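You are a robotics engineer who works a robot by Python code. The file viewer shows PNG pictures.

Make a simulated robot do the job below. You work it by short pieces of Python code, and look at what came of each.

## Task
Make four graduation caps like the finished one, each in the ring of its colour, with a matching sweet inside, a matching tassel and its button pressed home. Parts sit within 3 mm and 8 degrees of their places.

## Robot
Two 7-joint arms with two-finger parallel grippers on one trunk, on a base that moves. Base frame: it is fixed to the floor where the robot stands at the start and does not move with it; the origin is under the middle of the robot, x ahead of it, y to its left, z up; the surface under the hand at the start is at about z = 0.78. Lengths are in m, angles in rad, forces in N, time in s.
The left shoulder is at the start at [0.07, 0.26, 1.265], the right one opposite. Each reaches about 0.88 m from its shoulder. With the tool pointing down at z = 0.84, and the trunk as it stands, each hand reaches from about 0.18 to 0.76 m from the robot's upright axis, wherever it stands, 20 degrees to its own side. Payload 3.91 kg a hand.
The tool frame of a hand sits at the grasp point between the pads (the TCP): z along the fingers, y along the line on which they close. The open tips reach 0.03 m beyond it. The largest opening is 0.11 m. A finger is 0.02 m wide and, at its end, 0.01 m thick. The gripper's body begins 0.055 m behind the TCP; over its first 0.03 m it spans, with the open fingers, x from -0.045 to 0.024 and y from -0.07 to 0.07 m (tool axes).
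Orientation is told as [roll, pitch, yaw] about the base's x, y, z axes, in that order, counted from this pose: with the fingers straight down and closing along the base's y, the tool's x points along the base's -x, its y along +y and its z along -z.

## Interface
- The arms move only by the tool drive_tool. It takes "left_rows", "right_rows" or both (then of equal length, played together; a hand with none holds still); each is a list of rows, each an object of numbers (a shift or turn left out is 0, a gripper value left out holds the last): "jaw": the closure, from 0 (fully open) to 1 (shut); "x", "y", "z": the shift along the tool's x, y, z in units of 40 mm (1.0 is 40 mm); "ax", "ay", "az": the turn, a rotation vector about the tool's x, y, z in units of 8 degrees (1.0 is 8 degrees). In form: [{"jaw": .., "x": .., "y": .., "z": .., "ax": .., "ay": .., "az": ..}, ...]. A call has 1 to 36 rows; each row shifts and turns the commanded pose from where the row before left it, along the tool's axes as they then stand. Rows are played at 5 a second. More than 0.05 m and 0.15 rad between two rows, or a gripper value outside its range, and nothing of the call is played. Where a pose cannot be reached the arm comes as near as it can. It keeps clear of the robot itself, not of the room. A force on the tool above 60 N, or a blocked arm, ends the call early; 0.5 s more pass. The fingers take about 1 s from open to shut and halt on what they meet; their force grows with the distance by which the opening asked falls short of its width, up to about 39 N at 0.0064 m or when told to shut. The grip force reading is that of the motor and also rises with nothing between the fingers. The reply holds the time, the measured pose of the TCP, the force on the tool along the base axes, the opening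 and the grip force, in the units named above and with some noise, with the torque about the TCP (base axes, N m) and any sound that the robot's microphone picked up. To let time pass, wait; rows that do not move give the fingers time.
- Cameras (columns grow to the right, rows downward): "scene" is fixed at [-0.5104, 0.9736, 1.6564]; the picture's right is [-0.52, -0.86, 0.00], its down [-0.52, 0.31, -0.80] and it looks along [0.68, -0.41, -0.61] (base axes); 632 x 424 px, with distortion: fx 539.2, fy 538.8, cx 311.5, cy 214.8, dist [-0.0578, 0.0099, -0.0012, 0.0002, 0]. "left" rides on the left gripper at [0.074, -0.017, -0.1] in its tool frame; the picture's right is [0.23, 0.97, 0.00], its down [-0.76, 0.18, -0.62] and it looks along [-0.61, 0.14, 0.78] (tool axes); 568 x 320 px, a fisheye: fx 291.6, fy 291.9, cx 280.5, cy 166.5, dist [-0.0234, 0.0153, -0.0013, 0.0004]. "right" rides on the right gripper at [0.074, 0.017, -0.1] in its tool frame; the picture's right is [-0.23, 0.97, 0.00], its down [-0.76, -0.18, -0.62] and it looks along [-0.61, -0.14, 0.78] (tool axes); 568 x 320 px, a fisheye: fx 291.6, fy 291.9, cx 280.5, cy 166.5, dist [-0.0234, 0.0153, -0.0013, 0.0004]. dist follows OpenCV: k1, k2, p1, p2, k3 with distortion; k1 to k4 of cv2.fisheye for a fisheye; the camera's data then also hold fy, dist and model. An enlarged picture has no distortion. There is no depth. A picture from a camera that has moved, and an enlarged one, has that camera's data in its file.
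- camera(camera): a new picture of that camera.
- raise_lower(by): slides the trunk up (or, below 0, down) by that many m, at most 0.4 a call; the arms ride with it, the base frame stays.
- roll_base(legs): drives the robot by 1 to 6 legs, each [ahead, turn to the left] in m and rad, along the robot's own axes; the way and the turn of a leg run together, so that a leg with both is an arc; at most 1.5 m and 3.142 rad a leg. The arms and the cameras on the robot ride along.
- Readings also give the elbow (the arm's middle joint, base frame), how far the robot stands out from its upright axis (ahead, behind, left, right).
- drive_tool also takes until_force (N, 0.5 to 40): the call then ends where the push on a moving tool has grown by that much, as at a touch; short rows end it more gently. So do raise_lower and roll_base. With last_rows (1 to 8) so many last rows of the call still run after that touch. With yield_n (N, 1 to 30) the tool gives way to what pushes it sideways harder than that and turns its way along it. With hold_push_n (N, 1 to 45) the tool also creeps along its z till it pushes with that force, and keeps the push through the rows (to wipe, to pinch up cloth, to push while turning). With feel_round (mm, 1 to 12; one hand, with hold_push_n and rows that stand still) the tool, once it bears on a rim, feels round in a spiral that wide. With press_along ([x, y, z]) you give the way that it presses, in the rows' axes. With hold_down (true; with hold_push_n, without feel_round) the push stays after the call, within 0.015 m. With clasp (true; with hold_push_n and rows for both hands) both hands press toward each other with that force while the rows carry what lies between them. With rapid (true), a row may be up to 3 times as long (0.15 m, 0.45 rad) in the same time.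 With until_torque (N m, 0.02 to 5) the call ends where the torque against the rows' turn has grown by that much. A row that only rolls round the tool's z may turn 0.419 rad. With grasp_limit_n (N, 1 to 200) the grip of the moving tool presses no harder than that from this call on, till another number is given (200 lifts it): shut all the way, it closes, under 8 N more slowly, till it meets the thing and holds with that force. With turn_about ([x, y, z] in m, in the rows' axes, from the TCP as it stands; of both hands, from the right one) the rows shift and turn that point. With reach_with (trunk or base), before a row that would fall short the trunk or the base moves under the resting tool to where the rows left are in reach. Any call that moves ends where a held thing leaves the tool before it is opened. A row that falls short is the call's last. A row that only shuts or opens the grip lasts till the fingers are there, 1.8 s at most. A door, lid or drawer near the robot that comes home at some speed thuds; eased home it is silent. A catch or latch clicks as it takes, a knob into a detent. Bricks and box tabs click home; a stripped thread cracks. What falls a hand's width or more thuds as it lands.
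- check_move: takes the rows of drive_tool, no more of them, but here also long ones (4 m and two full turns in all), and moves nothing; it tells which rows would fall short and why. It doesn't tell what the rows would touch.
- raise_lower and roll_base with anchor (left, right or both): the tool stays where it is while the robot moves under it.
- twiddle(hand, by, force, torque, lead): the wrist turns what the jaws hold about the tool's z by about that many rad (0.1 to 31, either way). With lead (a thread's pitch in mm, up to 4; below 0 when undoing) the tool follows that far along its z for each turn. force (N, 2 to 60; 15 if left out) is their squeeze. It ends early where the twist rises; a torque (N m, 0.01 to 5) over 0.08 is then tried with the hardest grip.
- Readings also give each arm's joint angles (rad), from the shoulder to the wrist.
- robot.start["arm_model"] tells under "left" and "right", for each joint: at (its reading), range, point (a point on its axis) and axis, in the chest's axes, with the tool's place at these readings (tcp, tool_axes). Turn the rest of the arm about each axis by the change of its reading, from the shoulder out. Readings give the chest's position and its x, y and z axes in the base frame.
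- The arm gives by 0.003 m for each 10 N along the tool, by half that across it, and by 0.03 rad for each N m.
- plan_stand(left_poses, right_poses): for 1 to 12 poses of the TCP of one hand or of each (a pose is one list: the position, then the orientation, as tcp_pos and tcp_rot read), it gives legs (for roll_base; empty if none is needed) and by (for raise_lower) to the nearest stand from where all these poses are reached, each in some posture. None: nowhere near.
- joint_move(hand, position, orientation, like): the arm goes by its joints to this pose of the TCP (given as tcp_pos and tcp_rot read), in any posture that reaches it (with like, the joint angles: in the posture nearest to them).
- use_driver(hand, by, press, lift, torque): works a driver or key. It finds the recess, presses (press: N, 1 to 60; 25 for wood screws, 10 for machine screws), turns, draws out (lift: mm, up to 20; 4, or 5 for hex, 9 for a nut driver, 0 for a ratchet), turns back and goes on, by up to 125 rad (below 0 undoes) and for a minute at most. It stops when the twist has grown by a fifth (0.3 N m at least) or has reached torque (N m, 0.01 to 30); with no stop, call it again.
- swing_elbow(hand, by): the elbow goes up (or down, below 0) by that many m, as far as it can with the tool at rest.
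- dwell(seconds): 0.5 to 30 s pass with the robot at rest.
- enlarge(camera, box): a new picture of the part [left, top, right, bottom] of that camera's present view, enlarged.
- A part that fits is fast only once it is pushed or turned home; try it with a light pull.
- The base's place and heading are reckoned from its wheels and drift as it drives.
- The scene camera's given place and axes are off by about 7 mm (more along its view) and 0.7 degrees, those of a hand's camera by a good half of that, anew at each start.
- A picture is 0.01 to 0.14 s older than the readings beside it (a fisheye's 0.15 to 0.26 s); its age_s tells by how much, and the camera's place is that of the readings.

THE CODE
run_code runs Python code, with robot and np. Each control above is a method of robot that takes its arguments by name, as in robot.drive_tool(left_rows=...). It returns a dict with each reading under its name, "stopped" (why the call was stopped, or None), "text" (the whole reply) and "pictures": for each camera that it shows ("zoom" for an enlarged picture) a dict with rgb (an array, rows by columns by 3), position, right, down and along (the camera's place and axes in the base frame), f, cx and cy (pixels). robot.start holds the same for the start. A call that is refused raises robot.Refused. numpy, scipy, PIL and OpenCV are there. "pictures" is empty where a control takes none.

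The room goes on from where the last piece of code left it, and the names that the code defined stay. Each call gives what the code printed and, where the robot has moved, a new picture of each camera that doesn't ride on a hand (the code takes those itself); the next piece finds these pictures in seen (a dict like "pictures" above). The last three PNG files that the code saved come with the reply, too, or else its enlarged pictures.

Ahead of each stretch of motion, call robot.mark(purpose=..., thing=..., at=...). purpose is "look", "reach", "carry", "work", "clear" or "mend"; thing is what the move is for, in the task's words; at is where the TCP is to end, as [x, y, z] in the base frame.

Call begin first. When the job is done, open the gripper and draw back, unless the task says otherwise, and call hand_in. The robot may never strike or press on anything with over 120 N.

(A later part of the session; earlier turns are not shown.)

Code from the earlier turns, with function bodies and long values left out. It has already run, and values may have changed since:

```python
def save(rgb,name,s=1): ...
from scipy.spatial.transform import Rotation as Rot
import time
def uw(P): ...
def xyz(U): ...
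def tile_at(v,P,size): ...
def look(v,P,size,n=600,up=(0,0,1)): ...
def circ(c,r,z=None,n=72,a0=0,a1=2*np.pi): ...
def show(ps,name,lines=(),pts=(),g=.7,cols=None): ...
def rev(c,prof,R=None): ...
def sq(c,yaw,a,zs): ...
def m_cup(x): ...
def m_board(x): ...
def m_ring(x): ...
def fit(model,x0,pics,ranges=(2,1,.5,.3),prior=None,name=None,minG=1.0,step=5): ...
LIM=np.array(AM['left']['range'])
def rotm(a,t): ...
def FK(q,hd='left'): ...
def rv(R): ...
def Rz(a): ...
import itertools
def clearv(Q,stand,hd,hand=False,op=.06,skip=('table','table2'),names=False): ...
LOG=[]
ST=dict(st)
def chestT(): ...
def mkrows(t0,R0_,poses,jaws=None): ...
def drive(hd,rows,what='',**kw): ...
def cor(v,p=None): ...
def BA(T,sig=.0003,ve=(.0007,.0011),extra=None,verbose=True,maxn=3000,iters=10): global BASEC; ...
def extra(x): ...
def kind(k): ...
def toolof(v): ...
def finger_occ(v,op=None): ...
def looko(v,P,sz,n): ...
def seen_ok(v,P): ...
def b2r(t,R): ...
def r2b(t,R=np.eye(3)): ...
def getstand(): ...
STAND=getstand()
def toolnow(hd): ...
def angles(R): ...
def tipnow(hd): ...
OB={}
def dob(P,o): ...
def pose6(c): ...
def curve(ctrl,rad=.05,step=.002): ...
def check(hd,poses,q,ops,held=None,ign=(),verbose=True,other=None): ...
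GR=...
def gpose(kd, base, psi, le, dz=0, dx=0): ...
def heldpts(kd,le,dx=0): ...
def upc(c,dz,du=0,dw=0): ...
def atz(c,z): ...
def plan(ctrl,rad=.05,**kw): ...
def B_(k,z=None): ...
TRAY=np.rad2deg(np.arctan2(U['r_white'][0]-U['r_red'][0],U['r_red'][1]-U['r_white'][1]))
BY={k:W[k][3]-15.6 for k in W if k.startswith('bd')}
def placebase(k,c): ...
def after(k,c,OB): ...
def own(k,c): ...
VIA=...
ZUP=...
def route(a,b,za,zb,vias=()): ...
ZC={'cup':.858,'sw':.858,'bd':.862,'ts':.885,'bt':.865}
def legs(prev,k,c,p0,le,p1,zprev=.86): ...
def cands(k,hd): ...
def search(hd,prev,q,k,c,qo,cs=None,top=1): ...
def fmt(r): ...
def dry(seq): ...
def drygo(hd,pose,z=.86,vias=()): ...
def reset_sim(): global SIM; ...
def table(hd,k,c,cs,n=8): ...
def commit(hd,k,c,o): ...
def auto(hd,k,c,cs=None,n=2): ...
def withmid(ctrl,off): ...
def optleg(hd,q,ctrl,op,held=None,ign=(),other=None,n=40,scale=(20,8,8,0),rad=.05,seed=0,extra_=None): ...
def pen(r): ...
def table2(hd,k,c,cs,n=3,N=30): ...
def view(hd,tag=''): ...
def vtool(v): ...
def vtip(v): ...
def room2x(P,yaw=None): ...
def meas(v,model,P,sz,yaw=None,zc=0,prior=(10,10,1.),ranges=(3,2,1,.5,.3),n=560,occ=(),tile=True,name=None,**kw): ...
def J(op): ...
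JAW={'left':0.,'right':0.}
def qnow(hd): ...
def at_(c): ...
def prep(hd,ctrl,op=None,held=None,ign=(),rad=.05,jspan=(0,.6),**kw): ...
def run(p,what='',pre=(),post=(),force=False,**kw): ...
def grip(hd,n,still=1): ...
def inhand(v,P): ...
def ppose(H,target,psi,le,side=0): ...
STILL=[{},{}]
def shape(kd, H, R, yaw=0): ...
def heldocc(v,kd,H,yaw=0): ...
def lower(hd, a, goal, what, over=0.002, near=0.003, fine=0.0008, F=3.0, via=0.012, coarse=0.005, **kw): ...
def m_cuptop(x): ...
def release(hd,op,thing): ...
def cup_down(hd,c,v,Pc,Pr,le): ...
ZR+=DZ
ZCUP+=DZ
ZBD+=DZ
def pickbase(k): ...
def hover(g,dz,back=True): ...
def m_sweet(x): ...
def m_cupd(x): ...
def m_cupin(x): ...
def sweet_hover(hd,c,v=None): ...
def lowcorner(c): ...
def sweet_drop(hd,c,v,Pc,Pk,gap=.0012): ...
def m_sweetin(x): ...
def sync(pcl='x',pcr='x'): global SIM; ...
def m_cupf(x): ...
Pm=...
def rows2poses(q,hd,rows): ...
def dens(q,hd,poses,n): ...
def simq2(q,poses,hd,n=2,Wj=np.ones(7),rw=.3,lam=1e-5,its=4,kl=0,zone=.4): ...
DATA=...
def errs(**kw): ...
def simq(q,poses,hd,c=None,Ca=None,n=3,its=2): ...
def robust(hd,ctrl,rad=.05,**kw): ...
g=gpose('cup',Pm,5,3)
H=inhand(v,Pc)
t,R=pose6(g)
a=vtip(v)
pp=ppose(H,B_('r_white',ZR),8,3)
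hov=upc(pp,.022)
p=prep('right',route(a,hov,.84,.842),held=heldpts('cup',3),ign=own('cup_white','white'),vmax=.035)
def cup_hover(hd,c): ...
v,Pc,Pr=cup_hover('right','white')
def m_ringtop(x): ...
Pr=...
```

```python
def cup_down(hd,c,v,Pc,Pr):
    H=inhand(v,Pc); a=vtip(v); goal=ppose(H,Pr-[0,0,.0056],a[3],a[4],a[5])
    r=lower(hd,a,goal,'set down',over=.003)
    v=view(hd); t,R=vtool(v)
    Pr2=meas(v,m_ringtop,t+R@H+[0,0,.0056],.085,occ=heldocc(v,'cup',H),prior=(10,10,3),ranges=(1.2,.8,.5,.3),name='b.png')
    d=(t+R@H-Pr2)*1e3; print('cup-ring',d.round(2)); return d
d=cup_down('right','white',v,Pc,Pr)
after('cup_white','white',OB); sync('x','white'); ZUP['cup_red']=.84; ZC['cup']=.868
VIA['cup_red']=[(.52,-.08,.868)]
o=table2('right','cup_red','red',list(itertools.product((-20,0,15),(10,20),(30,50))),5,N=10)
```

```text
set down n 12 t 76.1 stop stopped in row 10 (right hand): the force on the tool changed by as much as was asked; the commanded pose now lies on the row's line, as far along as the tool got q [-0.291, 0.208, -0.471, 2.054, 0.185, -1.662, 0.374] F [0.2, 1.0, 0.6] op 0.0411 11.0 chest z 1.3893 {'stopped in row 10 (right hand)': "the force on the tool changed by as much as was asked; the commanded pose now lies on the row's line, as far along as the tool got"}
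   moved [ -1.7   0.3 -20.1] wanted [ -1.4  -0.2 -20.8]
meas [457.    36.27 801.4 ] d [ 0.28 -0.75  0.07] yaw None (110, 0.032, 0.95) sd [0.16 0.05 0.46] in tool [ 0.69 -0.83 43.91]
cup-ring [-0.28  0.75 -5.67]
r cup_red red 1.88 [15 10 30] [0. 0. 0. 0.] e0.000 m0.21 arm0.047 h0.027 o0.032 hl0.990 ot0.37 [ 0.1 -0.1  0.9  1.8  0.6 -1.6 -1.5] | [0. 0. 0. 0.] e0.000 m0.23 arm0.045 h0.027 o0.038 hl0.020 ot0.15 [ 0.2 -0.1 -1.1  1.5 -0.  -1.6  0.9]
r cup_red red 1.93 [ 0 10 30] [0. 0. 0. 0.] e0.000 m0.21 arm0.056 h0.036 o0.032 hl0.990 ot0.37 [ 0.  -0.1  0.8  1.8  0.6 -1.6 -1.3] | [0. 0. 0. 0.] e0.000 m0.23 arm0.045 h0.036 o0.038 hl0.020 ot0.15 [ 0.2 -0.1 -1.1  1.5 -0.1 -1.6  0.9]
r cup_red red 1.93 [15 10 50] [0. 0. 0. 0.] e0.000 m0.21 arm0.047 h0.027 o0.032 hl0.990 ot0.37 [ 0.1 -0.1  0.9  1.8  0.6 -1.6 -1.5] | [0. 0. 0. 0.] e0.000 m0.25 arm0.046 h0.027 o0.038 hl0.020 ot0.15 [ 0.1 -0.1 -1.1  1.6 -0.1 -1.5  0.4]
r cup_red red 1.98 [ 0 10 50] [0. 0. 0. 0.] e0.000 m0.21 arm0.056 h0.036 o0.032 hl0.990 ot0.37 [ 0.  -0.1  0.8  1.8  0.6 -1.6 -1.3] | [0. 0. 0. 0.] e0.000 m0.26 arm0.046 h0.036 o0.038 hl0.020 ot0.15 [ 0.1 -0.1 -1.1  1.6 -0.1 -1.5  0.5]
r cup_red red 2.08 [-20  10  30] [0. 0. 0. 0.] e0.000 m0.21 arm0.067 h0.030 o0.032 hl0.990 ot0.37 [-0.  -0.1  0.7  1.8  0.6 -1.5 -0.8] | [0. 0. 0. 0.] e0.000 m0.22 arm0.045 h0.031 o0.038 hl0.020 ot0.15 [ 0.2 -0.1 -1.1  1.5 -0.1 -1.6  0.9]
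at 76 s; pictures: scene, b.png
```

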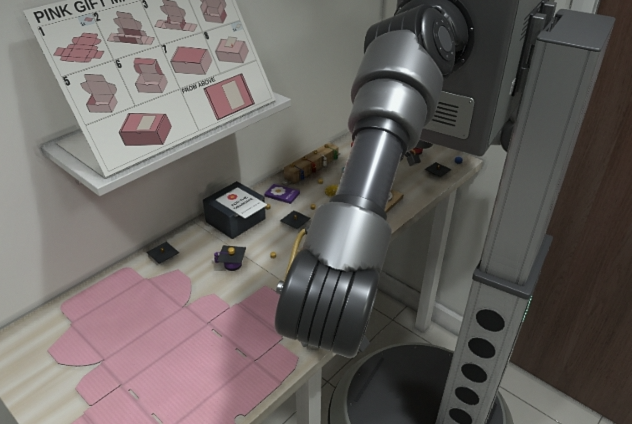

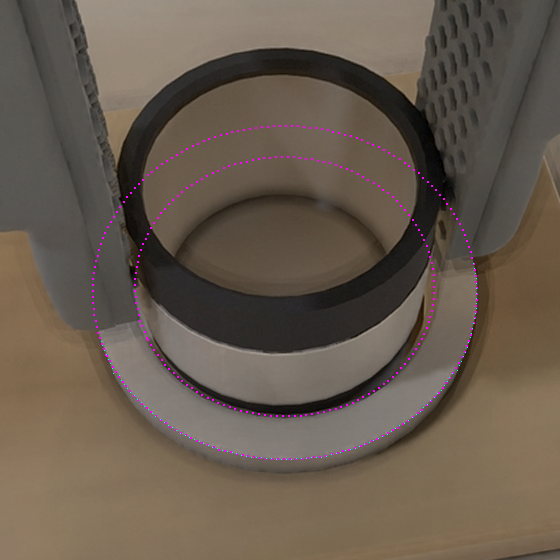

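```python
t0=time.time(); ZC['sw']=.856
o=table2('right','sw_blue','blue',list(itertools.product((-105,-85,-65,-50),(0,10,20),(-20,15))),8,N=20); print(time.time()-t0)
```

```text
r sw_blue blue 2.75 [-85  10  15] [0. 0. 0. 0.] e0.000 m0.24 arm0.053 h0.031 o0.033 hl0.990 ot0.37 [-0.2 -0.1  0.8  1.9  0.9 -1.5  0. ] | [0. 0. 0. 0.] e0.000 m0.25 arm0.036 h0.031 o0.019 hl0.017 ot0.31 [-0.1  0.3 -0.9  2.  -0.1 -1.6  0.9]
r sw_blue blue 2.88 [-105   10   15] [0. 0. 0. 0.] e0.000 m0.23 arm0.052 h0.020 o0.033 hl0.990 ot0.37 [-0.3 -0.   0.6  1.8  0.9 -1.5  0.6] | [0. 0. 0. 0.] e0.000 m0.26 arm0.035 h0.020 o0.020 hl0.017 ot0.31 [-0.1  0.3 -0.8  2.  -0.1 -1.6  0.9]
r sw_blue blue 3.08 [-105   10  -20] [0. 0. 0. 0.] e0.000 m0.23 arm0.052 h0.020 o0.033 hl0.990 ot0.37 [-0.3 -0.   0.6  1.8  0.9 -1.5  0.6] | [0. 0. 0. 0.] e0.000 m0.17 arm0.036 h0.020 o0.020 hl0.017 ot0.29 [ 0.   0.3 -1.   2.  -0.1 -1.8  1.6]
r sw_blue blue 3.16 [-85  10 -20] [0. 0. 0. 0.] e0.000 m0.24 arm0.053 h0.031 o0.033 hl0.990 ot0.37 [-0.2 -0.1  0.8  1.9  0.9 -1.5  0. ] | [22. -6.  3.  0.] e0.000 m0.19 arm0.053 h0.031 o0.020 hl0.017 ot0.29 [ 0.   0.3 -1.   2.  -0.1 -1.8  1.6]
r sw_blue blue 4.61 [-65  10  15] [0. 0. 0. 0.] e0.000 m0.16 arm0.038 h0.011 o0.033 hl0.990 ot0.36 [-0.1 -0.2  1.   1.9  0.9 -1.4 -0.6] | [0. 0. 0. 0.] e0.000 m0.20 arm0.042 h0.011 o0.020 hl0.017 ot0.31 [-0.1  0.3 -0.9  2.  -0.  -1.6  0.9]
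r sw_blue blue 4.88 [-65  10 -20] [0. 0. 0. 0.] e0.000 m0.16 arm0.038 h0.011 o0.033 hl0.990 ot0.36 [-0.1 -0.2  1.   1.9  0.9 -1.4 -0.6] | [22. -6.  3.  0.] e0.000 m0.20 arm0.047 h0.011 o0.020 hl0.016 ot0.29 [ 0.   0.3 -1.   2.  -0.  -1.8  1.6]
r sw_blue blue 7.22 [-85   0 -20] [-1.  1.  0.  0.] e0.000 m0.19 arm0.017 h0.016 o0.033 hl0.990 ot0.37 [-0.2 -0.1  0.8  1.8  1.  -1.7 -0.2] | [0. 0. 0. 0.] e0.000 m0.14 arm0.017 h0.016 o0.021 hl0.019 ot0.31 [-0.1  0.1 -0.7  2.   0.2 -1.8  1.1]
r sw_blue blue 7.39 [-85   0  15] [-1.  1.  0.  0.] e0.000 m0.19 arm0.017 h0.016 o0.033 hl0.990 ot0.37 [-0.2 -0.1  0.8  1.8  1.  -1.7 -0.2] | [0. 0. 0. 0.] e0.000 m0.14 arm0.017 h0.016 o0.020 hl0.019 ot0.31 [-0.1  0.1 -0.7  2.   0.1 -1.8  0.5]
16.5824613571167
at 76 s; pictures: none, as the robot has not moved
```

```python
r=release('right',.056,'white cup of a graduation cap')
def reach(hd,k,g,hov,za,zb,vias=(),prevc='x',off=None,thing='',op=None,go=True,**kw):
    a=tipnow(hd); ctrl=withmid(route(a,hov,za,zb,vias),off); kw.setdefault('vmax',.035)
    p=prep(hd,ctrl,op=op or GR[kind(k)]['op'],ign=own(k,prevc),jspan=(.25,.75),**kw)
    rb=robust(hd,ctrl,**kw); check(hd,plan([hov,upc(g,.01),g],vmax=.02),p['Q'][-1],op or GR[kind(k)]['op'],ign=own(k,'x'))
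    assert rb>.015
    if not go: return p
    robot.mark(purpose='reach',thing=thing,at=at_(g))
    return run(p,'reach',post=STILL)
g=gpose('sw',pickbase('sw_blue'),-85,10,dx=.002)
r=reach('right','sw_blue',g,hover(g,.028),.848,.835,prevc='white',thing='blue sweet')
v=view('right'); Pm=meas(v,m_sweet,pickbase('sw_blue'),.045,zc=.008,name='a.png',prior=(10,10,1))
```

```text
open n 1 t 76.9 stop None q [-0.291, 0.206, -0.466, 2.054, 0.185, -1.662, 0.37] F [0.3, -0.1, 0.2] op 0.0559 0.0 chest z 1.3894 {'left_mean force': [0.19, -0.29, -0.08], 'right_mean force': [0.03, -0.25, 0.2]}
  n 16 e 0.0000 marg 0.27 (j6@1) dq 0.09 arm 0.054 rightwall hand (0.032, 'rightwall', 14) obj (0.029, 'tray', 0) held  other 0.37 q [-0.34 -0.03  0.59  1.96  0.91 -1.58  0.2 ]
  robust [('rightwall', 0.054, array([-0.3, -0. ,  0.6,  2. ,  0.9, -1.6,  0.2])), ('rightwall', 0.054, array([-0.3, -0. ,  0.6,  2. ,  0.8, -1.6,  0.2])), ('rightwall', 0.054, array([-0.3, -0. ,  0.6,  2. ,  1. , -1.6,  0.2]))]
  n 4 e 0.0000 marg 0.26 (j2@3) dq 0.07 arm 0.051 rightwall hand (0.029, 'rightwall', 2) obj (0.053, 'bd4', 3) held  other 0.37 q [-0.22 -0.14  0.77  1.86  0.85 -1.46  0.04]
reach n 18 t 81.1 stop None q [-0.332, -0.052, 0.621, 1.958, 0.897, -1.571, 0.175] F [0.2, 0.0, -0.9] op 0.0479 0.1 chest z 1.3894 {'left_mean force': [-0.2, 0.04, -0.05], 'right_mean force': [-0.15, -0.24, 0.12]}
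   end err mm [-0.7  0.3 -0.2] deg [-0.1  -0.09  0.22] dq vs sim [ 0.01 -0.02  0.03 -0.   -0.01  0.01 -0.02]
meas [ 405.03 -295.43  778.46] d [-1.2   1.99  0.66] yaw None (206, 0.053, 0.83) sd [0.06 0.23 0.36] in tool [ 6.4  -0.34 60.28]
at 81 s; pictures: scene, a.png
```

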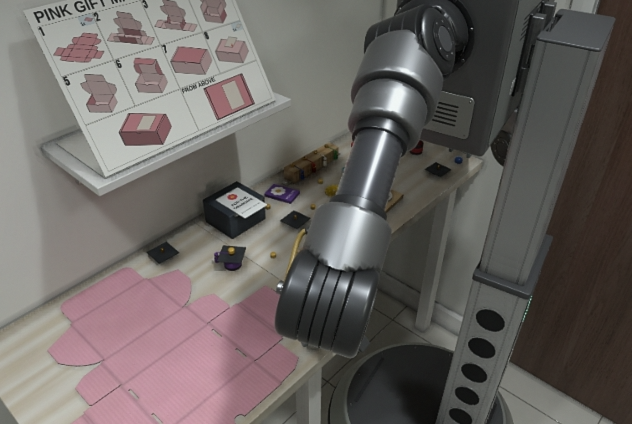

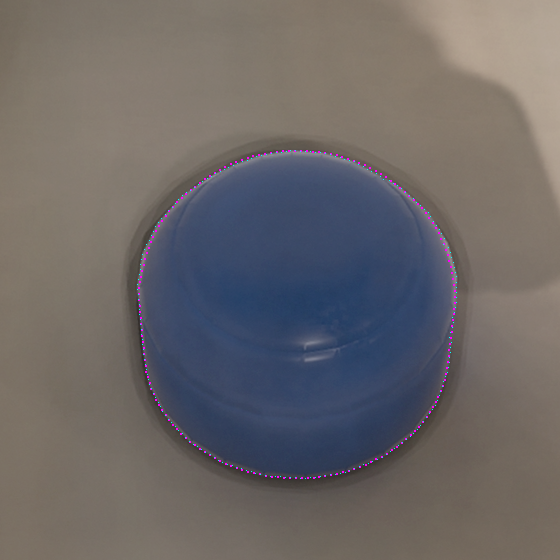

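```python
def prep(hd,ctrl,op=None,held=None,ign=(),rad=.05,jspan=(0,.6),**kw):
    poses=plan(ctrl,rad,**kw); n=len(poses); jaws=[None]*n; ops=np.full(n,ST[hd+'_opening'])
    if op is not None and abs(J(op)-JAW[hd])>.02:
        i=int(jspan[0]*n); jaws[i]=J(op); ops[min(i+(3 if op<ops[0] else 0),n-1):]=op
    r=check(hd,poses,qnow(hd),ops,held,ign); rows=mkrows(*pose6(ctrl[0]),poses,jaws)
    ck=robot.check_move(**{hd+'_rows':rows[:36]})['text'].split('\n')[0]
    r.update(rows=rows,ck=ck,end=ctrl[-1],hd=hd,ok=ck.startswith('every') and r['e']<1e-3 and r['arm']>.012 and r['hand']>.006 and r['obj']>.003 and r['held']>.003 and len(rows)<=34)
    if not r['ok']: print('NOT OK',ck)
    return r
def sweet_pick(hd,k,v,Pm,le,dx):
    a=vtip(v); g=gpose('sw',Pm,a[3],le,dx=dx)
    p=prep(hd,[a,upc(g,.014),g],ign=(k,),vmax=.018)
    r=run(p,'down'); r=grip(hd,8); assert .021<r[hd+'_opening']<.027
    v=view(hd); Pc=meas(v,m_sweet,Pm,.045,zc=.008,prior=(10,10,3),name='b.png',ranges=(2,1,.5,.3)); t,R=pose6(g); print('wanted',(Pm-t)@R*1e3)
    return v,(inhand(v,Pc)+(Pm-t)@R)/2
def carry(hd,k,c,v,pp,hov,za,zb,vias=(),le=10,dx=0,off=None,thing='',**kw):
    ctrl=withmid(route(vtip(v),hov,za,zb,vias),off); kw.setdefault('vmax',.035)
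    p=prep(hd,ctrl,held=heldpts(kind(k),le,dx),ign=own(k,c),**kw); rb=robust(hd,ctrl,**kw); assert rb>.015
    robot.mark(purpose='carry',thing=thing,at=at_(pp))
    return run(p,'carry',post=STILL)
v,H=sweet_pick('right','sw_blue',v,Pm,10,.002)
pp=ppose(H,B_('r_blue',ZCUP),15,10)
r=carry('right','sw_blue','blue',v,pp,upc(pp,.014),.84,.856,le=10,thing='blue sweet into the blue cup')
v,Pc,Pk=sweet_hover('right','blue')
```

```text
n 4 e 0.0000 marg 0.26 (j2@3) dq 0.06 arm 0.053 rightwall hand (0.031, 'rightwall', 1) obj (0.052, 'bd4', 2) held  other 0.37 q [-0.23 -0.14  0.76  1.87  0.85 -1.46  0.05]
down n 4 t 82.5 stop None q [-0.223, -0.143, 0.773, 1.862, 0.84, -1.459, 0.052] F [0.5, -0.7, -0.3] op 0.045 0.1 chest z 1.3894 {}
   end err mm [ 0.4 -0.5 -0.3] deg [ 0.1  -0.03 -0.1 ] dq vs sim [ 0.   -0.    0.01 -0.01 -0.01  0.   -0.  ]
grip n 2 t 85.1 stop None q [-0.223, -0.145, 0.773, 1.864, 0.84, -1.457, 0.052] F [0.5, -0.1, 0.0] op 0.0238 10.3 chest z 1.3894 {'left_mean force': [0.05, -0.11, -0.07], 'right_mean force': [0.02, -0.06, 0.07]}
meas [ 404.4  -295.16  779.44] d [-0.63  0.27  0.98] yaw None (119, 0.042, 0.85) sd [0.09 0.26 0.34] in tool [ 2.94 -0.08 32.14]
wanted [ 3.0115  0.     33.4662]
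  n 18 e 0.0000 marg 0.24 (j4@8) dq 0.16 arm 0.044 rightwall hand (0.031, 'rightwall', 0) obj (0.022, 'Cwhite', 12) held (0.02, 'Cwhite', 12) other 0.31 q [-0.09  0.25 -0.81  2.07 -0.13 -1.7   0.89]
  robust [('rightwall', 0.039, array([-0.1,  0.3, -0.8,  2.1, -0.1, -1.7,  0.9])), ('rightwall', 0.051, array([-0.1,  0.2, -0.8,  2.1, -0.2, -1.7,  0.9])), ('rightwall', 0.037, array([-0.1,  0.3, -0.8,  2.1, -0.1, -1.7,  0.9]))]
carry n 20 t 89.4 stop None q [-0.079, 0.264, -0.836, 2.065, -0.103, -1.695, 0.894] F [-0.2, -0.1, 0.0] op 0.0238 9.8 chest z 1.3912 {'left_mean force': [0.01, 0.28, -0.05], 'right_mean force': [0.38, -0.15, -0.32]}
   end err mm [-0.1 -0.1  0.4] deg [ 0.06  0.11 -0.24] dq vs sim [ 0.01  0.02 -0.03 -0.    0.03  0.    0.  ]
meas [449.32 134.67 793.37] d [-0.26  1.38 -0.63] yaw None (275, 0.053, 0.88) sd [0.17 0.07 0.35] in tool [10.81  1.54 79.92]
meas [449.83 133.24 840.76] d [ 0.67 -0.01 -0.39] yaw None (120, 0.035, 0.97) sd [0.24 0.11 0.32] in tool [ 2.41 -0.22 33.29]
at 89 s; pictures: scene, b.png, a.png
```

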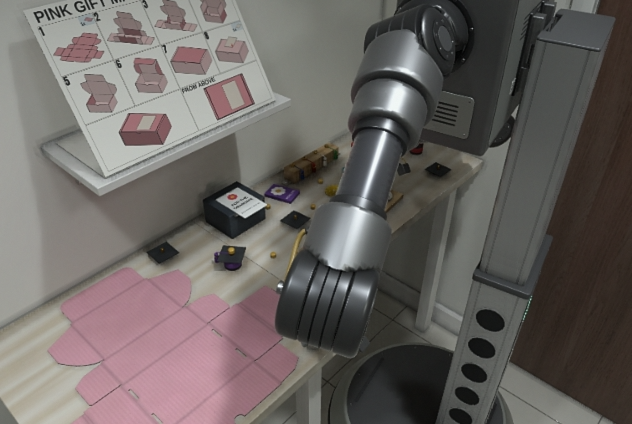

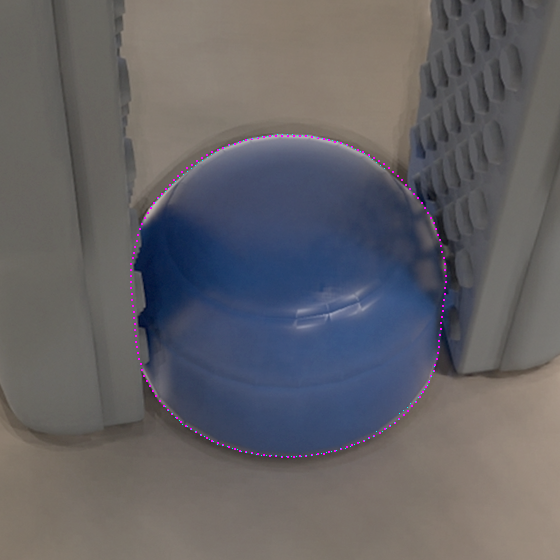

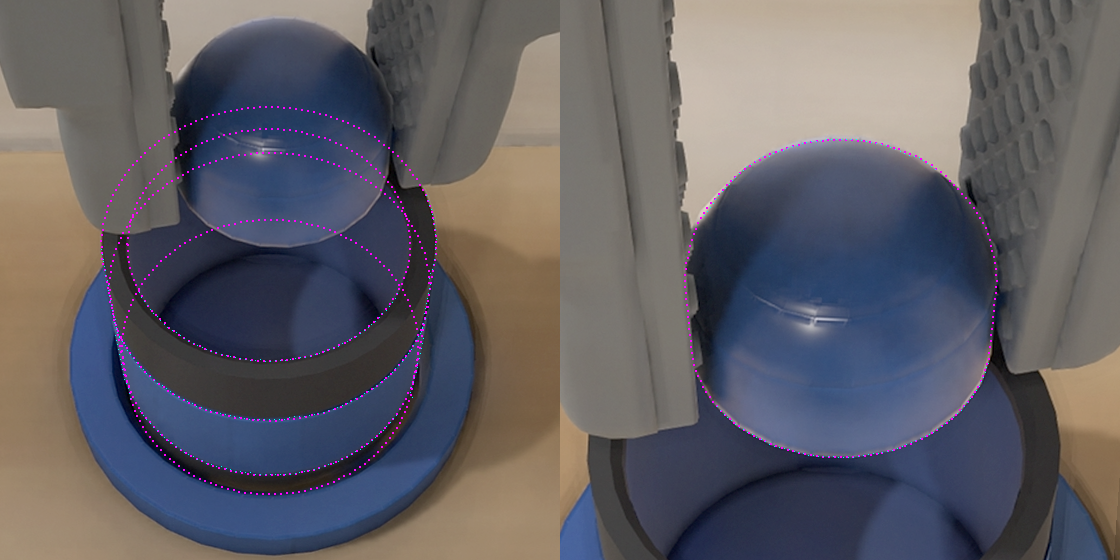

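```python
def sweet_drop(hd,c,v,Pc,Pk,gap=.0024):
    H=inhand(v,Pc); a=vtip(v); goal=ppose(H,Pk+[0,0,.0342],a[3],a[4],a[5]); goal[2]+=Pk[2]+.0342+gap-lowcorner(goal)
    print('down',((goal-a)[:3]*1e3).round(1))
    p=prep(hd,[a,upc(goal,.004),goal],ign=own('sw_'+c,c)+('cup_'+c,),vmax=.008)
    r=run(p,'lower',post=[{}])
    robot.mark(purpose='clear',thing=c+' sweet, let into its cup',at=at_(upc(goal,.02)))
    r=drive(hd,[{'jaw':J(.033)},{},{}],'let go'); JAW[hd]=J(.033)
    v=view(hd)
    Pk2=meas(v,m_cupin,Pk,.075,zc=.022,prior=(10,10,3)); i1=fit.ims[0]; print('gap',(lowcorner(vtip(v))-Pk2[2]-.0342)*1e3)
    Ps=meas(v,m_sweetin,Pk2+[0,0,.003],.06,zc=.02,prior=(10,10,.3),tile=False,ranges=(2,1,.5)); print('sweet-cup',(Ps-Pk2)*1e3); save(np.hstack([i1,fit.ims[0]]),'a.png'); return v
v=sweet_drop('right','blue',v,Pc,Pk)
after('sw_blue','blue',OB); STAND=getstand(); sync('x','blue')
GR['bd'].update(zt=.0025); ZC['bd']=.858
o=table2('right','bd4','blue',list(itertools.product((BY['bd4'],BY['bd4']-90),(0,10,18),(TRAY,))),8,N=20)
```

```text
down [ -0.5   1.4 -12.7]
  n 4 e 0.0000 marg 0.32 (j6@0) dq 0.01 arm 0.103 self hand (0.169, 'shelf', 0) obj (0.036, 'tray', 3) held  other 0.30 q [-0.07  0.27 -0.86  2.02 -0.11 -1.66  0.92]
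lower n 5 t 90.5 stop None q [-0.07, 0.269, -0.853, 2.023, -0.106, -1.655, 0.916] F [0.7, 0.5, 0.8] op 0.0238 9.8 chest z 1.3912 {}
   end err mm [1.  0.5 0.8] deg [-0.06  0.03  0.04] dq vs sim [-0.  0.  0.  0.  0.  0.  0.]
let go n 3 t 91.5 stop None q [-0.07, 0.269, -0.855, 2.023, -0.106, -1.655, 0.918] F [0.4, 0.3, -1.0] op 0.0332 0.0 chest z 1.3912 {'left_mean force': [-0.02, 0.09, -0.15], 'right_mean force': [0.24, -0.17, 0.15]}
meas [449.3  134.16 794.43] d [-0.02 -0.52  1.06] yaw None (305, 0.052, 0.82) sd [0.1  0.05 0.15] in tool [ 9.45 -0.46 66.55]
gap 1.7023498267112538
meas [449.11 134.55 797.42] d [-0.19  0.39 -0.01] yaw None (45, 0.081, 0.64) sd [0.24 0.18 0.3 ] in tool [ 9.01 -0.05 63.59]
sweet-cup [-0.1907  0.3914  2.9897]
r bd4 blue 2.39 [-4.  0.  5.] [0. 0. 0. 0.] e0.000 m0.23 arm0.047 h0.090 o0.021 hl0.990 ot0.31 [-0.3 -0.2  0.6  1.9  0.7 -1.6 -1. ] | [0. 0. 0. 0.] e0.000 m0.15 arm0.054 h0.090 o0.019 hl0.018 ot0.31 [-0.1  0.1 -0.7  1.9  0.1 -1.8  0.7]
r bd4 blue 2.64 [-94.  10.   5.] [0. 0. 0. 0.] e0.000 m0.27 arm0.040 h0.128 o0.019 hl0.990 ot0.31 [-0.5  0.1  0.1  2.   0.8 -1.5  1. ] | [0. 0. 0. 0.] e0.000 m0.25 arm0.037 h0.128 o0.018 hl0.018 ot0.31 [-0.   0.3 -0.9  2.  -0.1 -1.7  1.1]
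r bd4 blue 3.44 [-94.   0.   5.] [0. 0. 0. 0.] e0.000 m0.25 arm0.059 h0.112 o0.020 hl0.990 ot0.31 [-0.3 -0.1  0.5  1.9  0.9 -1.6  0.4] | [-1.  1.  0.  0.] e0.000 m0.15 arm0.068 h0.112 o0.019 hl0.018 ot0.31 [-0.1  0.1 -0.7  1.9  0.1 -1.8  0.7]
r bd4 blue 5.99 [-94.  18.   5.] [ -1. -13.   1.   0.] e0.000 m0.24 arm0.036 h0.141 o0.021 hl0.990 ot0.31 [-0.5  0.4 -0.2  2.   0.5 -1.6  1.7] | [-5. -3. -1.  0.] e0.000 m0.24 arm0.007 h0.141 o0.017 hl0.015 ot0.30 [ 0.1  0.4 -1.2  2.  -0.4 -1.6  1.7]
r bd4 blue 11.95 [-4. 18.  5.] [31. 12.  1.  0.] e0.000 m0.26 arm0.001 h0.092 o0.025 hl0.990 ot0.31 [-0.8  0.5  0.2  2.  -0.5 -0.9  0.9] | [19.  1.  2.  0.] e0.002 m0.25 arm0.002 h0.092 o0.022 hl0.015 ot0.30 [ 0.4  0.4 -1.8  2.   0.8 -1.6  1.1]
at 92 s; pictures: scene, a.png
```

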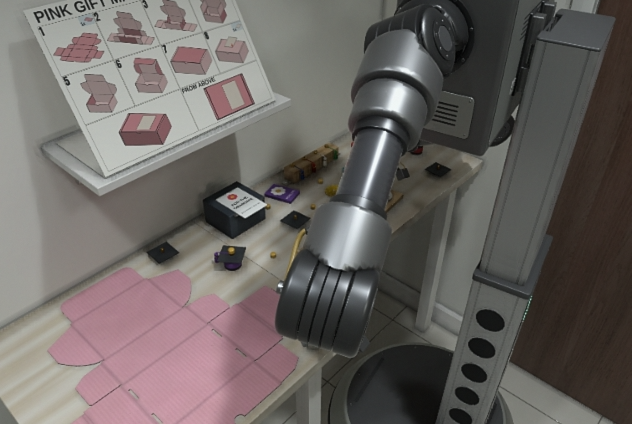

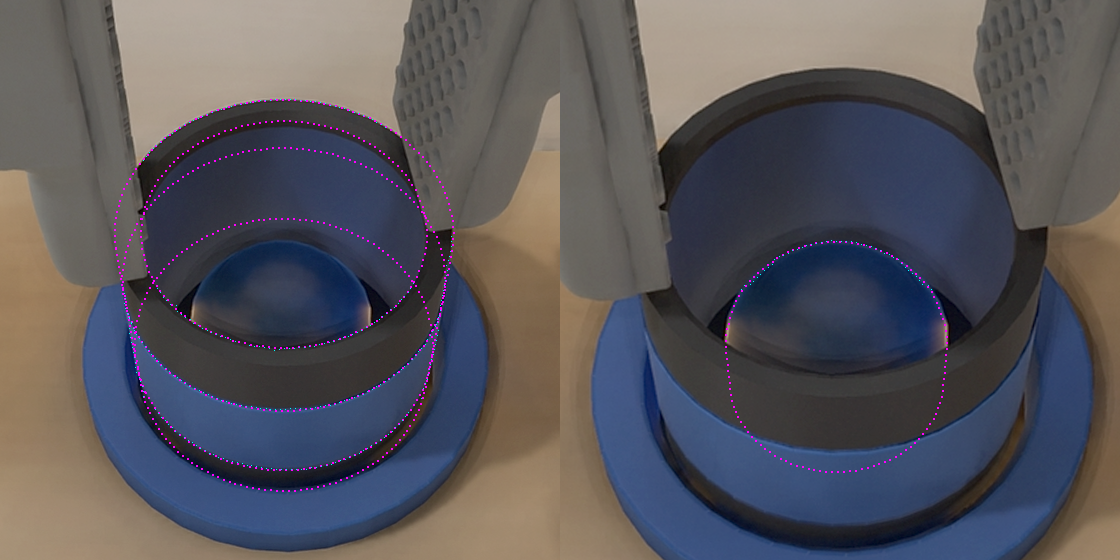

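```python
o=table2('right','bd4','blue',list(itertools.product((BY['bd4'],),(2,4,6),(TRAY,))),8,N=8)
le=3; g=gpose('bd',pickbase('bd4'),BY['bd4'],le)
r=reach('right','bd4',g,hover(g,.03),.856,.845,prevc='blue',thing='square board for the blue cap')
v=view('right'); Pm,ym=meas(v,m_board,pickbase('bd4')+[0,0,.0097],.1,yaw=BY['bd4'],name='a.png',prior=(10,10,3),n=700)
```

```text
r bd4 blue 2.46 [-4.  2.  5.] [0. 0. 0. 0.] e0.000 m0.18 arm0.036 h0.090 o0.021 hl0.990 ot0.31 [-0.3 -0.2  0.6  1.9  0.7 -1.6 -1.2] | [0. 0. 0. 0.] e0.000 m0.17 arm0.044 h0.090 o0.020 hl0.018 ot0.31 [-0.1  0.2 -0.7  2.   0.1 -1.7  0.8]
r bd4 blue 5.13 [-4.  4.  5.] [0. 0. 0. 0.] e0.000 m0.12 arm0.024 h0.090 o0.021 hl0.990 ot0.31 [-0.2 -0.3  0.7  2.   0.8 -1.5 -1.3] | [0. 0. 0. 0.] e0.000 m0.16 arm0.032 h0.090 o0.020 hl0.018 ot0.31 [-0.1  0.2 -0.8  2.   0.1 -1.7  0.8]
  n 14 e 0.0000 marg 0.25 (j4@7) dq 0.26 arm 0.052 self hand (0.09, 'rightwall', 12) obj (0.024, 'Cwhite', 3) held  other 0.30 q [-0.34 -0.15  0.52  2.05  0.79 -1.65 -1.08]
  robust [('rightwall', 0.111, array([-0.3, -0.1,  0.5,  2.1,  0.8, -1.7, -1.1])), ('rightwall', 0.113, array([-0.3, -0.2,  0.6,  2.1,  0.7, -1.7, -1. ])), ('rightwall', 0.103, array([-0.4, -0.1,  0.5,  2. ,  0.9, -1.7, -1.1]))]
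  n 4 e 0.0000 marg 0.16 (j2@3) dq 0.06 arm 0.033 self hand (0.09, 'rightwall', 0) obj (0.081, 'cup_red', 3) held  other 0.35 q [-0.24 -0.24  0.66  1.94  0.81 -1.55 -1.26]
reach n 16 t 95.1 stop None q [-0.335, -0.161, 0.539, 2.049, 0.775, -1.656, -1.086] F [-0.9, 0.3, -0.9] op 0.0759 0.2 chest z 1.3912 {'left_mean force': [0.04, -0.03, 0.08], 'right_mean force': [0.04, -0.42, -0.61]}
   end err mm [-0.5 -0.7 -1.1] deg [ 0.17 -0.03  0.25] dq vs sim [ 0.01 -0.01  0.02 -0.   -0.02 -0.   -0.01]
meas [ 420.59 -199.85  789.2 ] d [-2.33  1.68  1.7 ] yaw -3.65 (320, 0.026, 0.92) sd [0.08 0.04 0.14 0.08] in tool [ 2.51  2.69 49.52]
at 95 s; pictures: scene, a.png
```

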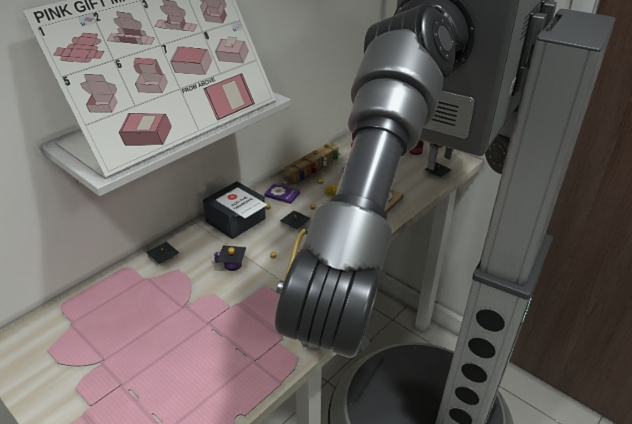

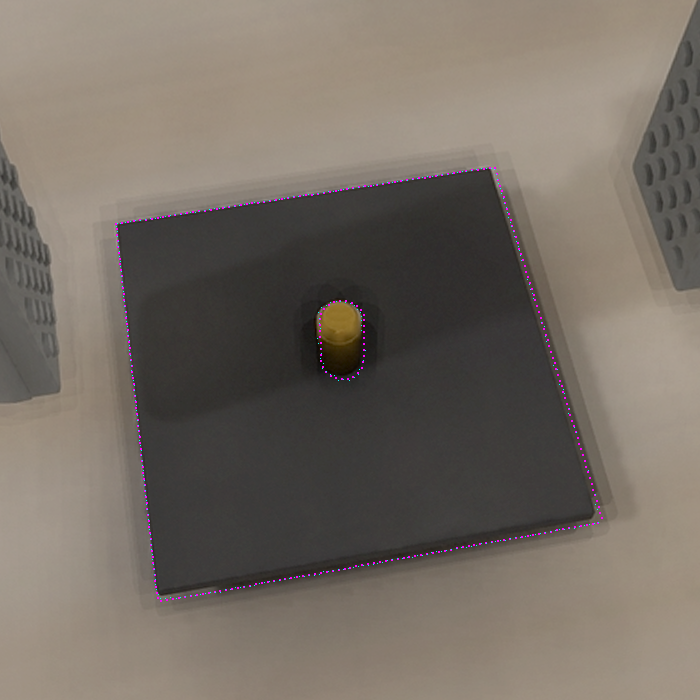

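```python
def sqR(c,R,a,b,zs): return np.array([(sx*a,sy*b,z) for sx in (1,-1) for sy in (1,-1) for z in zs])@R.T+c
def board_free(x):
    c=x[:3]*1e-3; R=Rot.from_euler('xyz',[x[8],x[9],x[3]],degrees=True).as_matrix()
    return [(sqR(c,R,x[4]*1e-3,x[5]*1e-3,(0,-x[6]*1e-3)),None),(rev(c,[(.00295,0),(.00295,x[7]*1e-3-.001),(.002,x[7]*1e-3)],R),lambda N,S,p:N[:,1]<.3),(sqR(c,R,x[4]*1e-3,x[5]*1e-3,(0,)),lambda N,S,p:N[:,1]>.7)]
pp_=meas.p
x,info=fit(board_free,np.r_[room2x(Pm-[0,0,.0015],ym),29,29,2,12.3,0,0],[pp_],(2,1.5,1,1,.6,.4),prior=[10,10,1,5,2,2,1,1,.2,.2],name='a.png'); print(x,uw(x[:3]),info,fit.sd)
```

```text
[459.549  -79.0912 787.1984  11.9456  29.9684  29.2724   0.073   12.9848  -0.0411   0.0686] [ 421.3512 -199.7595  787.1984] (436, 0.018, 0.94) [0.4441 0.0337 0.8187 0.0707 0.1718 0.1645 0.1597 0.2702 0.145  0.1805]
at 95 s; pictures: a.png
```

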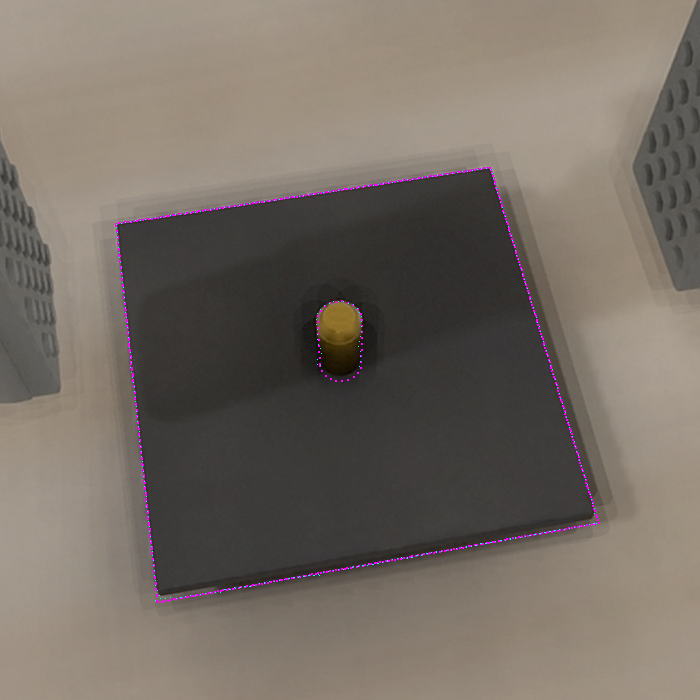

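```python
def m_board(x,a=.0291):
    c=x[:3]*1e-3; return [(sq(c,x[3],a,(0,-.002)),lambda N,S,p:N[:,1]<.75),(rev(c,[(.00298,0),(.00298,.0112),(.0021,.0122)]),lambda N,S,p:N[:,1]<.3)]
x,info=fit(m_board,room2x(Pm-[0,0,.0015],ym),[pp_],(2,1.5,1,.6,.4),prior=[10,10,3,5]); print(x,uw(x[:3]),info,fit.sd)
def board_free(x):
    c=x[:3]*1e-3
    return [(sq(c,x[3],x[4]*1e-3,(0,-.002)),lambda N,S,p:N[:,1]<.75),(rev(c,[(x[5]*1e-3,0),(x[5]*1e-3,x[6]*1e-3-.001),(x[5]*1e-3-.0009,x[6]*1e-3)]),lambda N,S,p:N[:,1]<.3)]
x,info=fit(board_free,np.r_[x,29.1,3,12.2],[pp_],(1,.6,.4),prior=[10,10,.3,5,1,1,1]); print(x,info)
c=xyz(uw(x[:3])*1e-3); tile_at(v,c,.03); tile_at(v,c+xyz([-.027,-.027,0]),.03)
Ls=[sq(c,x[3],x[4]*1e-3,(z,))[[0,1,3,2,0]] for z in (0,-.002)]+[circ(c,.003,c[2]+z) for z in (0,.0122)]
show([look(v,c+[0,0,.005],.025,600),look(v,c+xyz([-.027,-.027,0]),.025,600)],'a.png',lines=Ls,g=.45)
```

```text
[459.7142 -78.9798 788.0811  11.9612] [ 421.5403 -199.6967  788.0811] (257, 0.014, 0.94) [0.106  0.0279 0.1316 0.0789]
[459.7294 -78.9789 788.0605  11.9618  29.104    3.0036  11.8202] (256, 0.014, 0.97)
at 95 s; pictures: a.png
```

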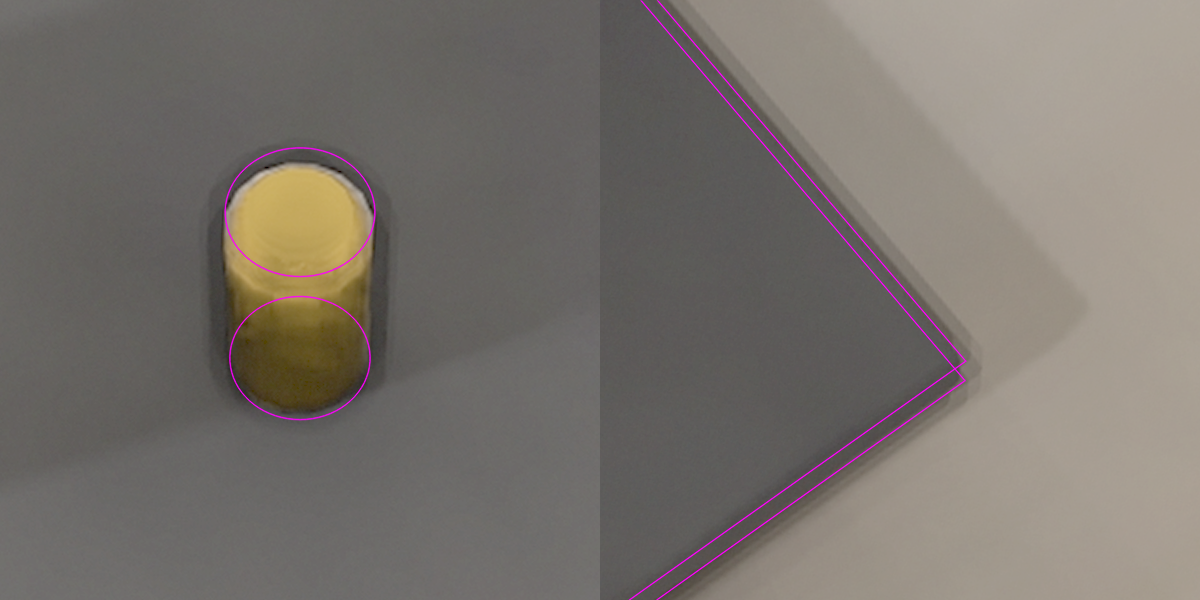

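```python
def m_board(x,a=.02905):
    c=x[:3]*1e-3; return [(sq(c,x[3],a,(0,-.002)),lambda N,S,p:N[:,1]<.75),(rev(c,[(.003,0),(.003,.011),(.0022,.0119)]),lambda N,S,p:N[:,1]<.3)]
def bmeas(v,P,yaw,prior=(10,10,3),ranges=(3,2,1,.6,.4),**kw): return meas(v,m_board,P,.1,yaw=yaw,prior=prior,n=700,ranges=ranges,**kw)
Pm,ym=bmeas(v,Pm-[0,0,.001],ym,tile=False,ranges=(2,1,.6,.4))
def board_pick(hd,k,v,Pm,ym,le):
    a=vtip(v); ym=ym+90*np.round((a[3]-ym)/90); g=gpose('bd',Pm-[0,0,.0097],ym,le)
    p=prep(hd,[a,upc(g,.016),g],ign=(k,k+'peg'),vmax=.018)
    r=run(p,'down'); r=grip(hd,12); assert .054<r[hd+'_opening']<.06
    v=view(hd); t,R=pose6(g); Hw=(Pm-t)@R; t,R=vtool(v); Pc,yc=bmeas(v,t+R@Hw,ym,name='b.png',ranges=(2,1,.6,.4)); print('wanted',Hw*1e3,'yaw in hand',yc-vtip(v)[3])
    return v,inhand(v,Pc)
v,H=board_pick('right','bd4',v,Pm,ym,3)
pp=ppose(H,B_('r_blue',ZBD),TRAY,3)
r=carry('right','bd4','blue',v,pp,upc(pp,.028),.85,.858,le=3,thing='square board onto the blue cup')
def board_hover(hd,c):
    v=view(hd); t,R=vtool(v); a=vtip(v)
    Pc,yc=bmeas(v,t+R@H,a[3],ranges=(1.5,1,.6,.4)); i1=fit.ims[0]
    Pk=meas(v,m_cupin,B_('r_'+c,ZR),.075,zc=.022,occ=heldocc(v,'bd',H,a[3])[:0]+[xyz(sq(Pc,a[3],.0295,(0,-.002))),xyz(rev(Pc,[(.018,0),(.018,-.0097)]))],prior=(10,10,2),n=700,ranges=(2.5,1.5,1,.5,.3)); save(np.hstack([i1,fit.ims[0]]),'a.png')
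    return v,Pc,Pk
v,Pc,Pk=board_hover('right','blue')
```

```text
meas [ 421.41 -199.67  788.34] d [0.82 0.18 0.14] yaw -3.65 (254, 0.019, 0.85) sd [0.12 0.04 0.16 0.09] in tool [ 1.75  2.92 50.42]
  n 4 e 0.0000 marg 0.15 (j2@3) dq 0.06 arm 0.031 self hand (0.09, 'rightwall', 0) obj (0.083, 'cup_red', 3) held  other 0.35 q [-0.25 -0.25  0.66  1.95  0.79 -1.55 -1.24]
down n 4 t 96.8 stop None q [-0.258, -0.188, 0.557, 1.939, 1.079, -1.574, -1.412] F [-0.4, 0.0, -0.4] op 0.0759 0.1 chest z 1.39 {}
   end err mm [-0.7  1.1  0.7] deg [-0.15  0.13  0.23] dq vs sim [-0.01  0.06 -0.1  -0.01  0.29 -0.02 -0.17]
grip n 2 t 98.8 stop None q [-0.269, -0.175, 0.531, 1.937, 1.082, -1.573, -1.384] F [0.3, -0.2, -0.3] op 0.0575 9.7 chest z 1.39 {'left_mean force': [-0.02, 0.19, 0.08], 'right_mean force': [-0.04, 0.05, 0.01]}
meas [ 421.17 -198.97  788.49] d [-0.43 -0.04  0.59] yaw -3.76 (178, 0.021, 0.98) sd [0.16 0.04 0.16 0.1 ] in tool [ 0.35 -0.07 22.7 ]
wanted [-0.0523  0.     23.3169] yaw in hand 0.003377899012226848
  n 14 e 0.0000 marg 0.17 (j6@12) dq 0.27 arm 0.054 self hand (0.093, 'rightwall', 0) obj (0.027, 'Cwhite', 7) held (0.024, 'Cwhite', 8) other 0.31 q [-0.04  0.21 -0.87  2.04  0.25 -1.82  0.74]
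  robust [('rightwall', 0.089, array([-0. ,  0.2, -0.9,  2. ,  0.3, -1.8,  0.7])), ('rightwall', 0.101, array([-0.1,  0.2, -0.8,  2. ,  0.2, -1.8,  0.8])), ('rightwall', 0.09, array([-0. ,  0.2, -0.9,  2. ,  0.3, -1.8,  0.7]))]
carry n 16 t 102.1 stop None q [-0.049, 0.213, -0.855, 2.047, 0.218, -1.826, 0.768] F [-0.5, 0.1, -0.3] op 0.0575 9.8 chest z 1.3903 {'left_mean force': [-0.2, -0.34, 0.24], 'right_mean force': [0.06, 0.5, -0.12]}
   end err mm [ 1.  -0.   0.8] deg [-0.27  0.26  0.04] dq vs sim [-0.01 -0.    0.01  0.01 -0.03 -0.    0.03]
meas [451.25 133.05 857.52] d [ 0.47  0.   -0.19] yaw 4.6 (178, 0.015, 0.94) sd [0.13 0.04 0.14 0.09] in tool [-0.11 -0.11 22.91]
meas [450.4  134.35 793.24] d [ 0.82  1.06 -0.76] yaw None (179, 0.032, 0.98) sd [0.27 0.06 0.77] in tool [ 4.19  1.2  87.05]
at 102 s; pictures: scene, b.png, a.png
```

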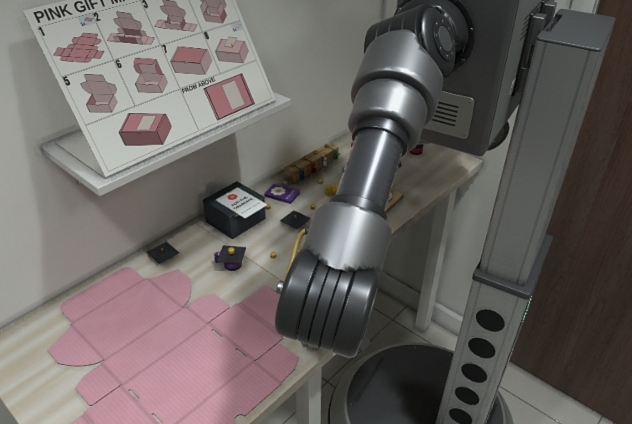

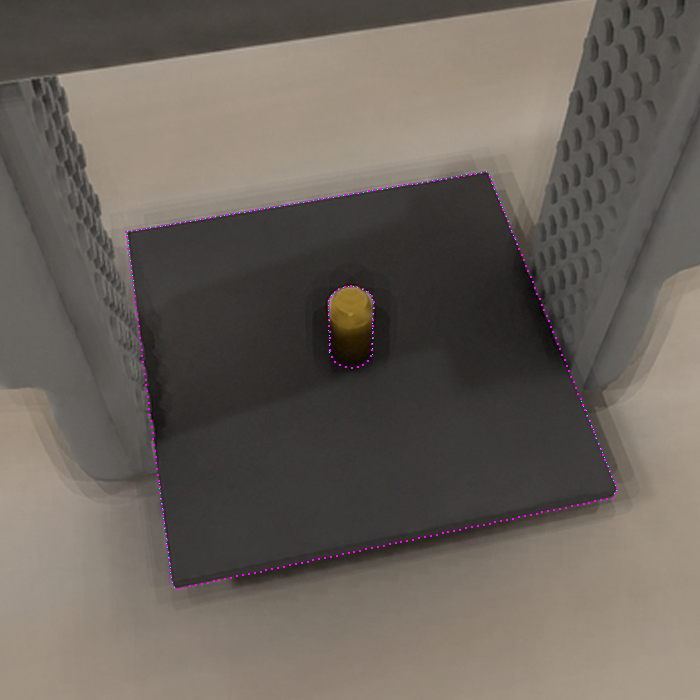

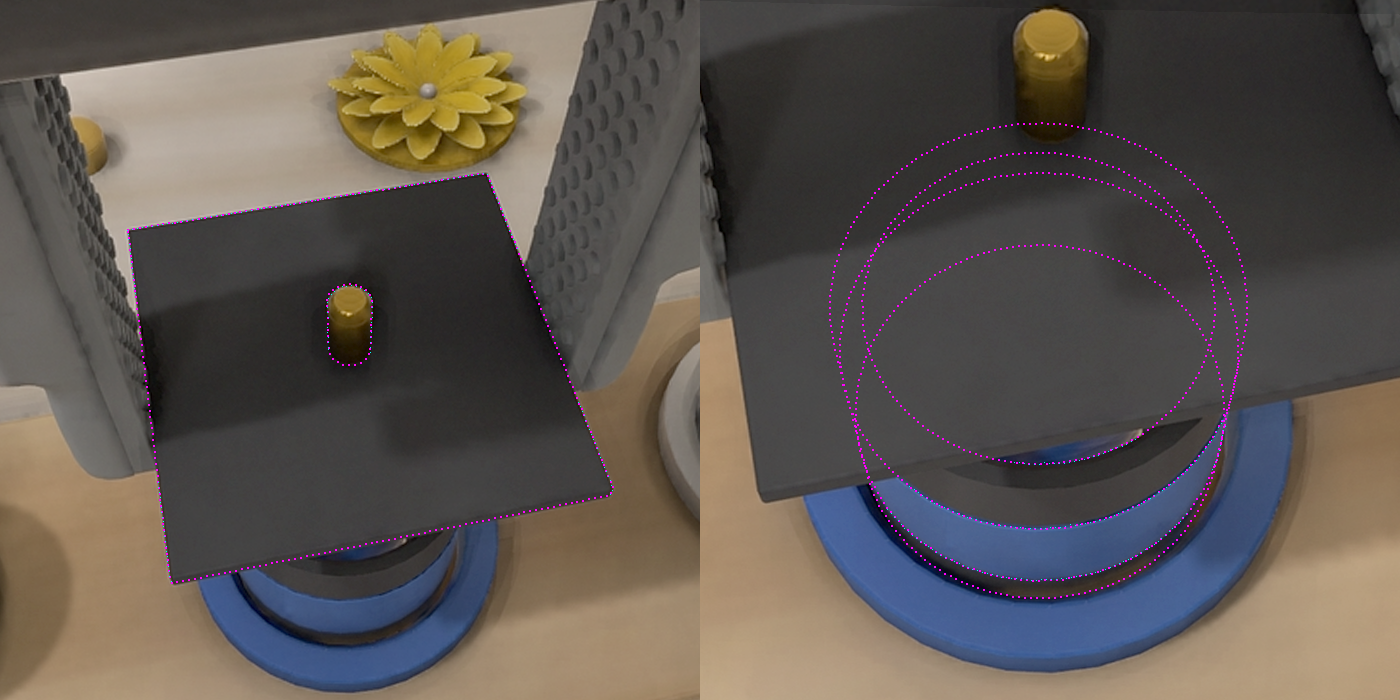

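```python
def m_cupring(x):
    return m_cupin(x)+[(rev(x[:3]*1e-3+np.r_[x[3:5]*1e-3,.0057],[(.0291,0)]),lambda N,S,p:N[:,1]>-.2)]
def cupmeas(v,P,occ,prior=(10,10,1.5),n=700,tile=False,ranges=(1.2,.8,.5,.3)):
    Pw=xyz(P)+[0,0,.015]
    if tile: tile_at(v,Pw,.08)
    p=looko(v,Pw,.08,n); p['occ']=list(p['occ'])+list(occ)
    x,info=fit(m_cupring,np.r_[room2x(P),0,0],[p],ranges,prior=list(prior)+[.7,.7]); Pm=uw(x[:3])*1e-3
    print('cup',(Pm*1e3).round(2),'ring off',uw([x[3],x[4],0])[:2].round(2),info,fit.sd.round(2)); return Pm
def bocc(Pc,yaw): return [xyz(sq(Pc,yaw,.0295,(0,-.002))),xyz(rev(Pc,[(.018,0),(.018,-.0097)]))]
Pk=cupmeas(v,Pk,bocc(Pc,vtip(v)[3])); save(fit.ims[0],'b.png')
H=inhand(v,Pc); a=vtip(v); goal=ppose(H,Pk+[0,0,.0362],TRAY,3)
r=lower('right',a,goal,'set down',over=.003,near=.0095,fine=.00125,via=.013,F=3.)
v=view('right'); t,R=vtool(v); Pc2,yc=bmeas(v,t+R@H,a[3],ranges=(1.5,1,.6,.4)); i1=fit.ims[0]
Pk2=cupmeas(v,Pc2-[0,0,.0362],bocc(Pc2,yc),tile=True,prior=(10,10,3)); save(np.hstack([i1,fit.ims[0]]),'a.png'); print((Pc2-Pk2)*1e3)
```

```text
cup [450.35 134.36 793.38] ring off [-0.53 -0.13] (308, 0.034, 0.95) [0.18 0.06 0.5  0.07 0.08]
set down n 14 t 105.6 stop stopped in row 14 (right hand): the force on the tool changed by as much as was asked; the commanded pose now lies on the row's line, as far along as the tool got q [-0.072, 0.204, -0.845, 1.963, 0.22, -1.733, 0.742] F [0.0, -0.1, 1.0] op 0.0575 9.5 chest z 1.3902 {'stopped in row 14 (right hand)': "the force on the tool changed by as much as was asked; the commanded pose now lies on the row's line, as far along as the tool got"}
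   moved [ -1.2   1.1 -27.2] wanted [ -0.8   1.3 -27.9]
meas [450.03 133.88 830.67] d [-0.02  0.    0.05] yaw 5.03 (179, 0.016, 0.94) sd [0.14 0.05 0.14 0.09] in tool [-0.09 -0.1  22.86]
cup [449.95 133.56 795.1 ] ring off [-0.54 -0.24] (125, 0.032, 0.94) [0.66 0.21 1.6  0.16 0.23]
[ 0.0781  0.3226 35.5668]
at 106 s; pictures: scene, b.png, a.png
```

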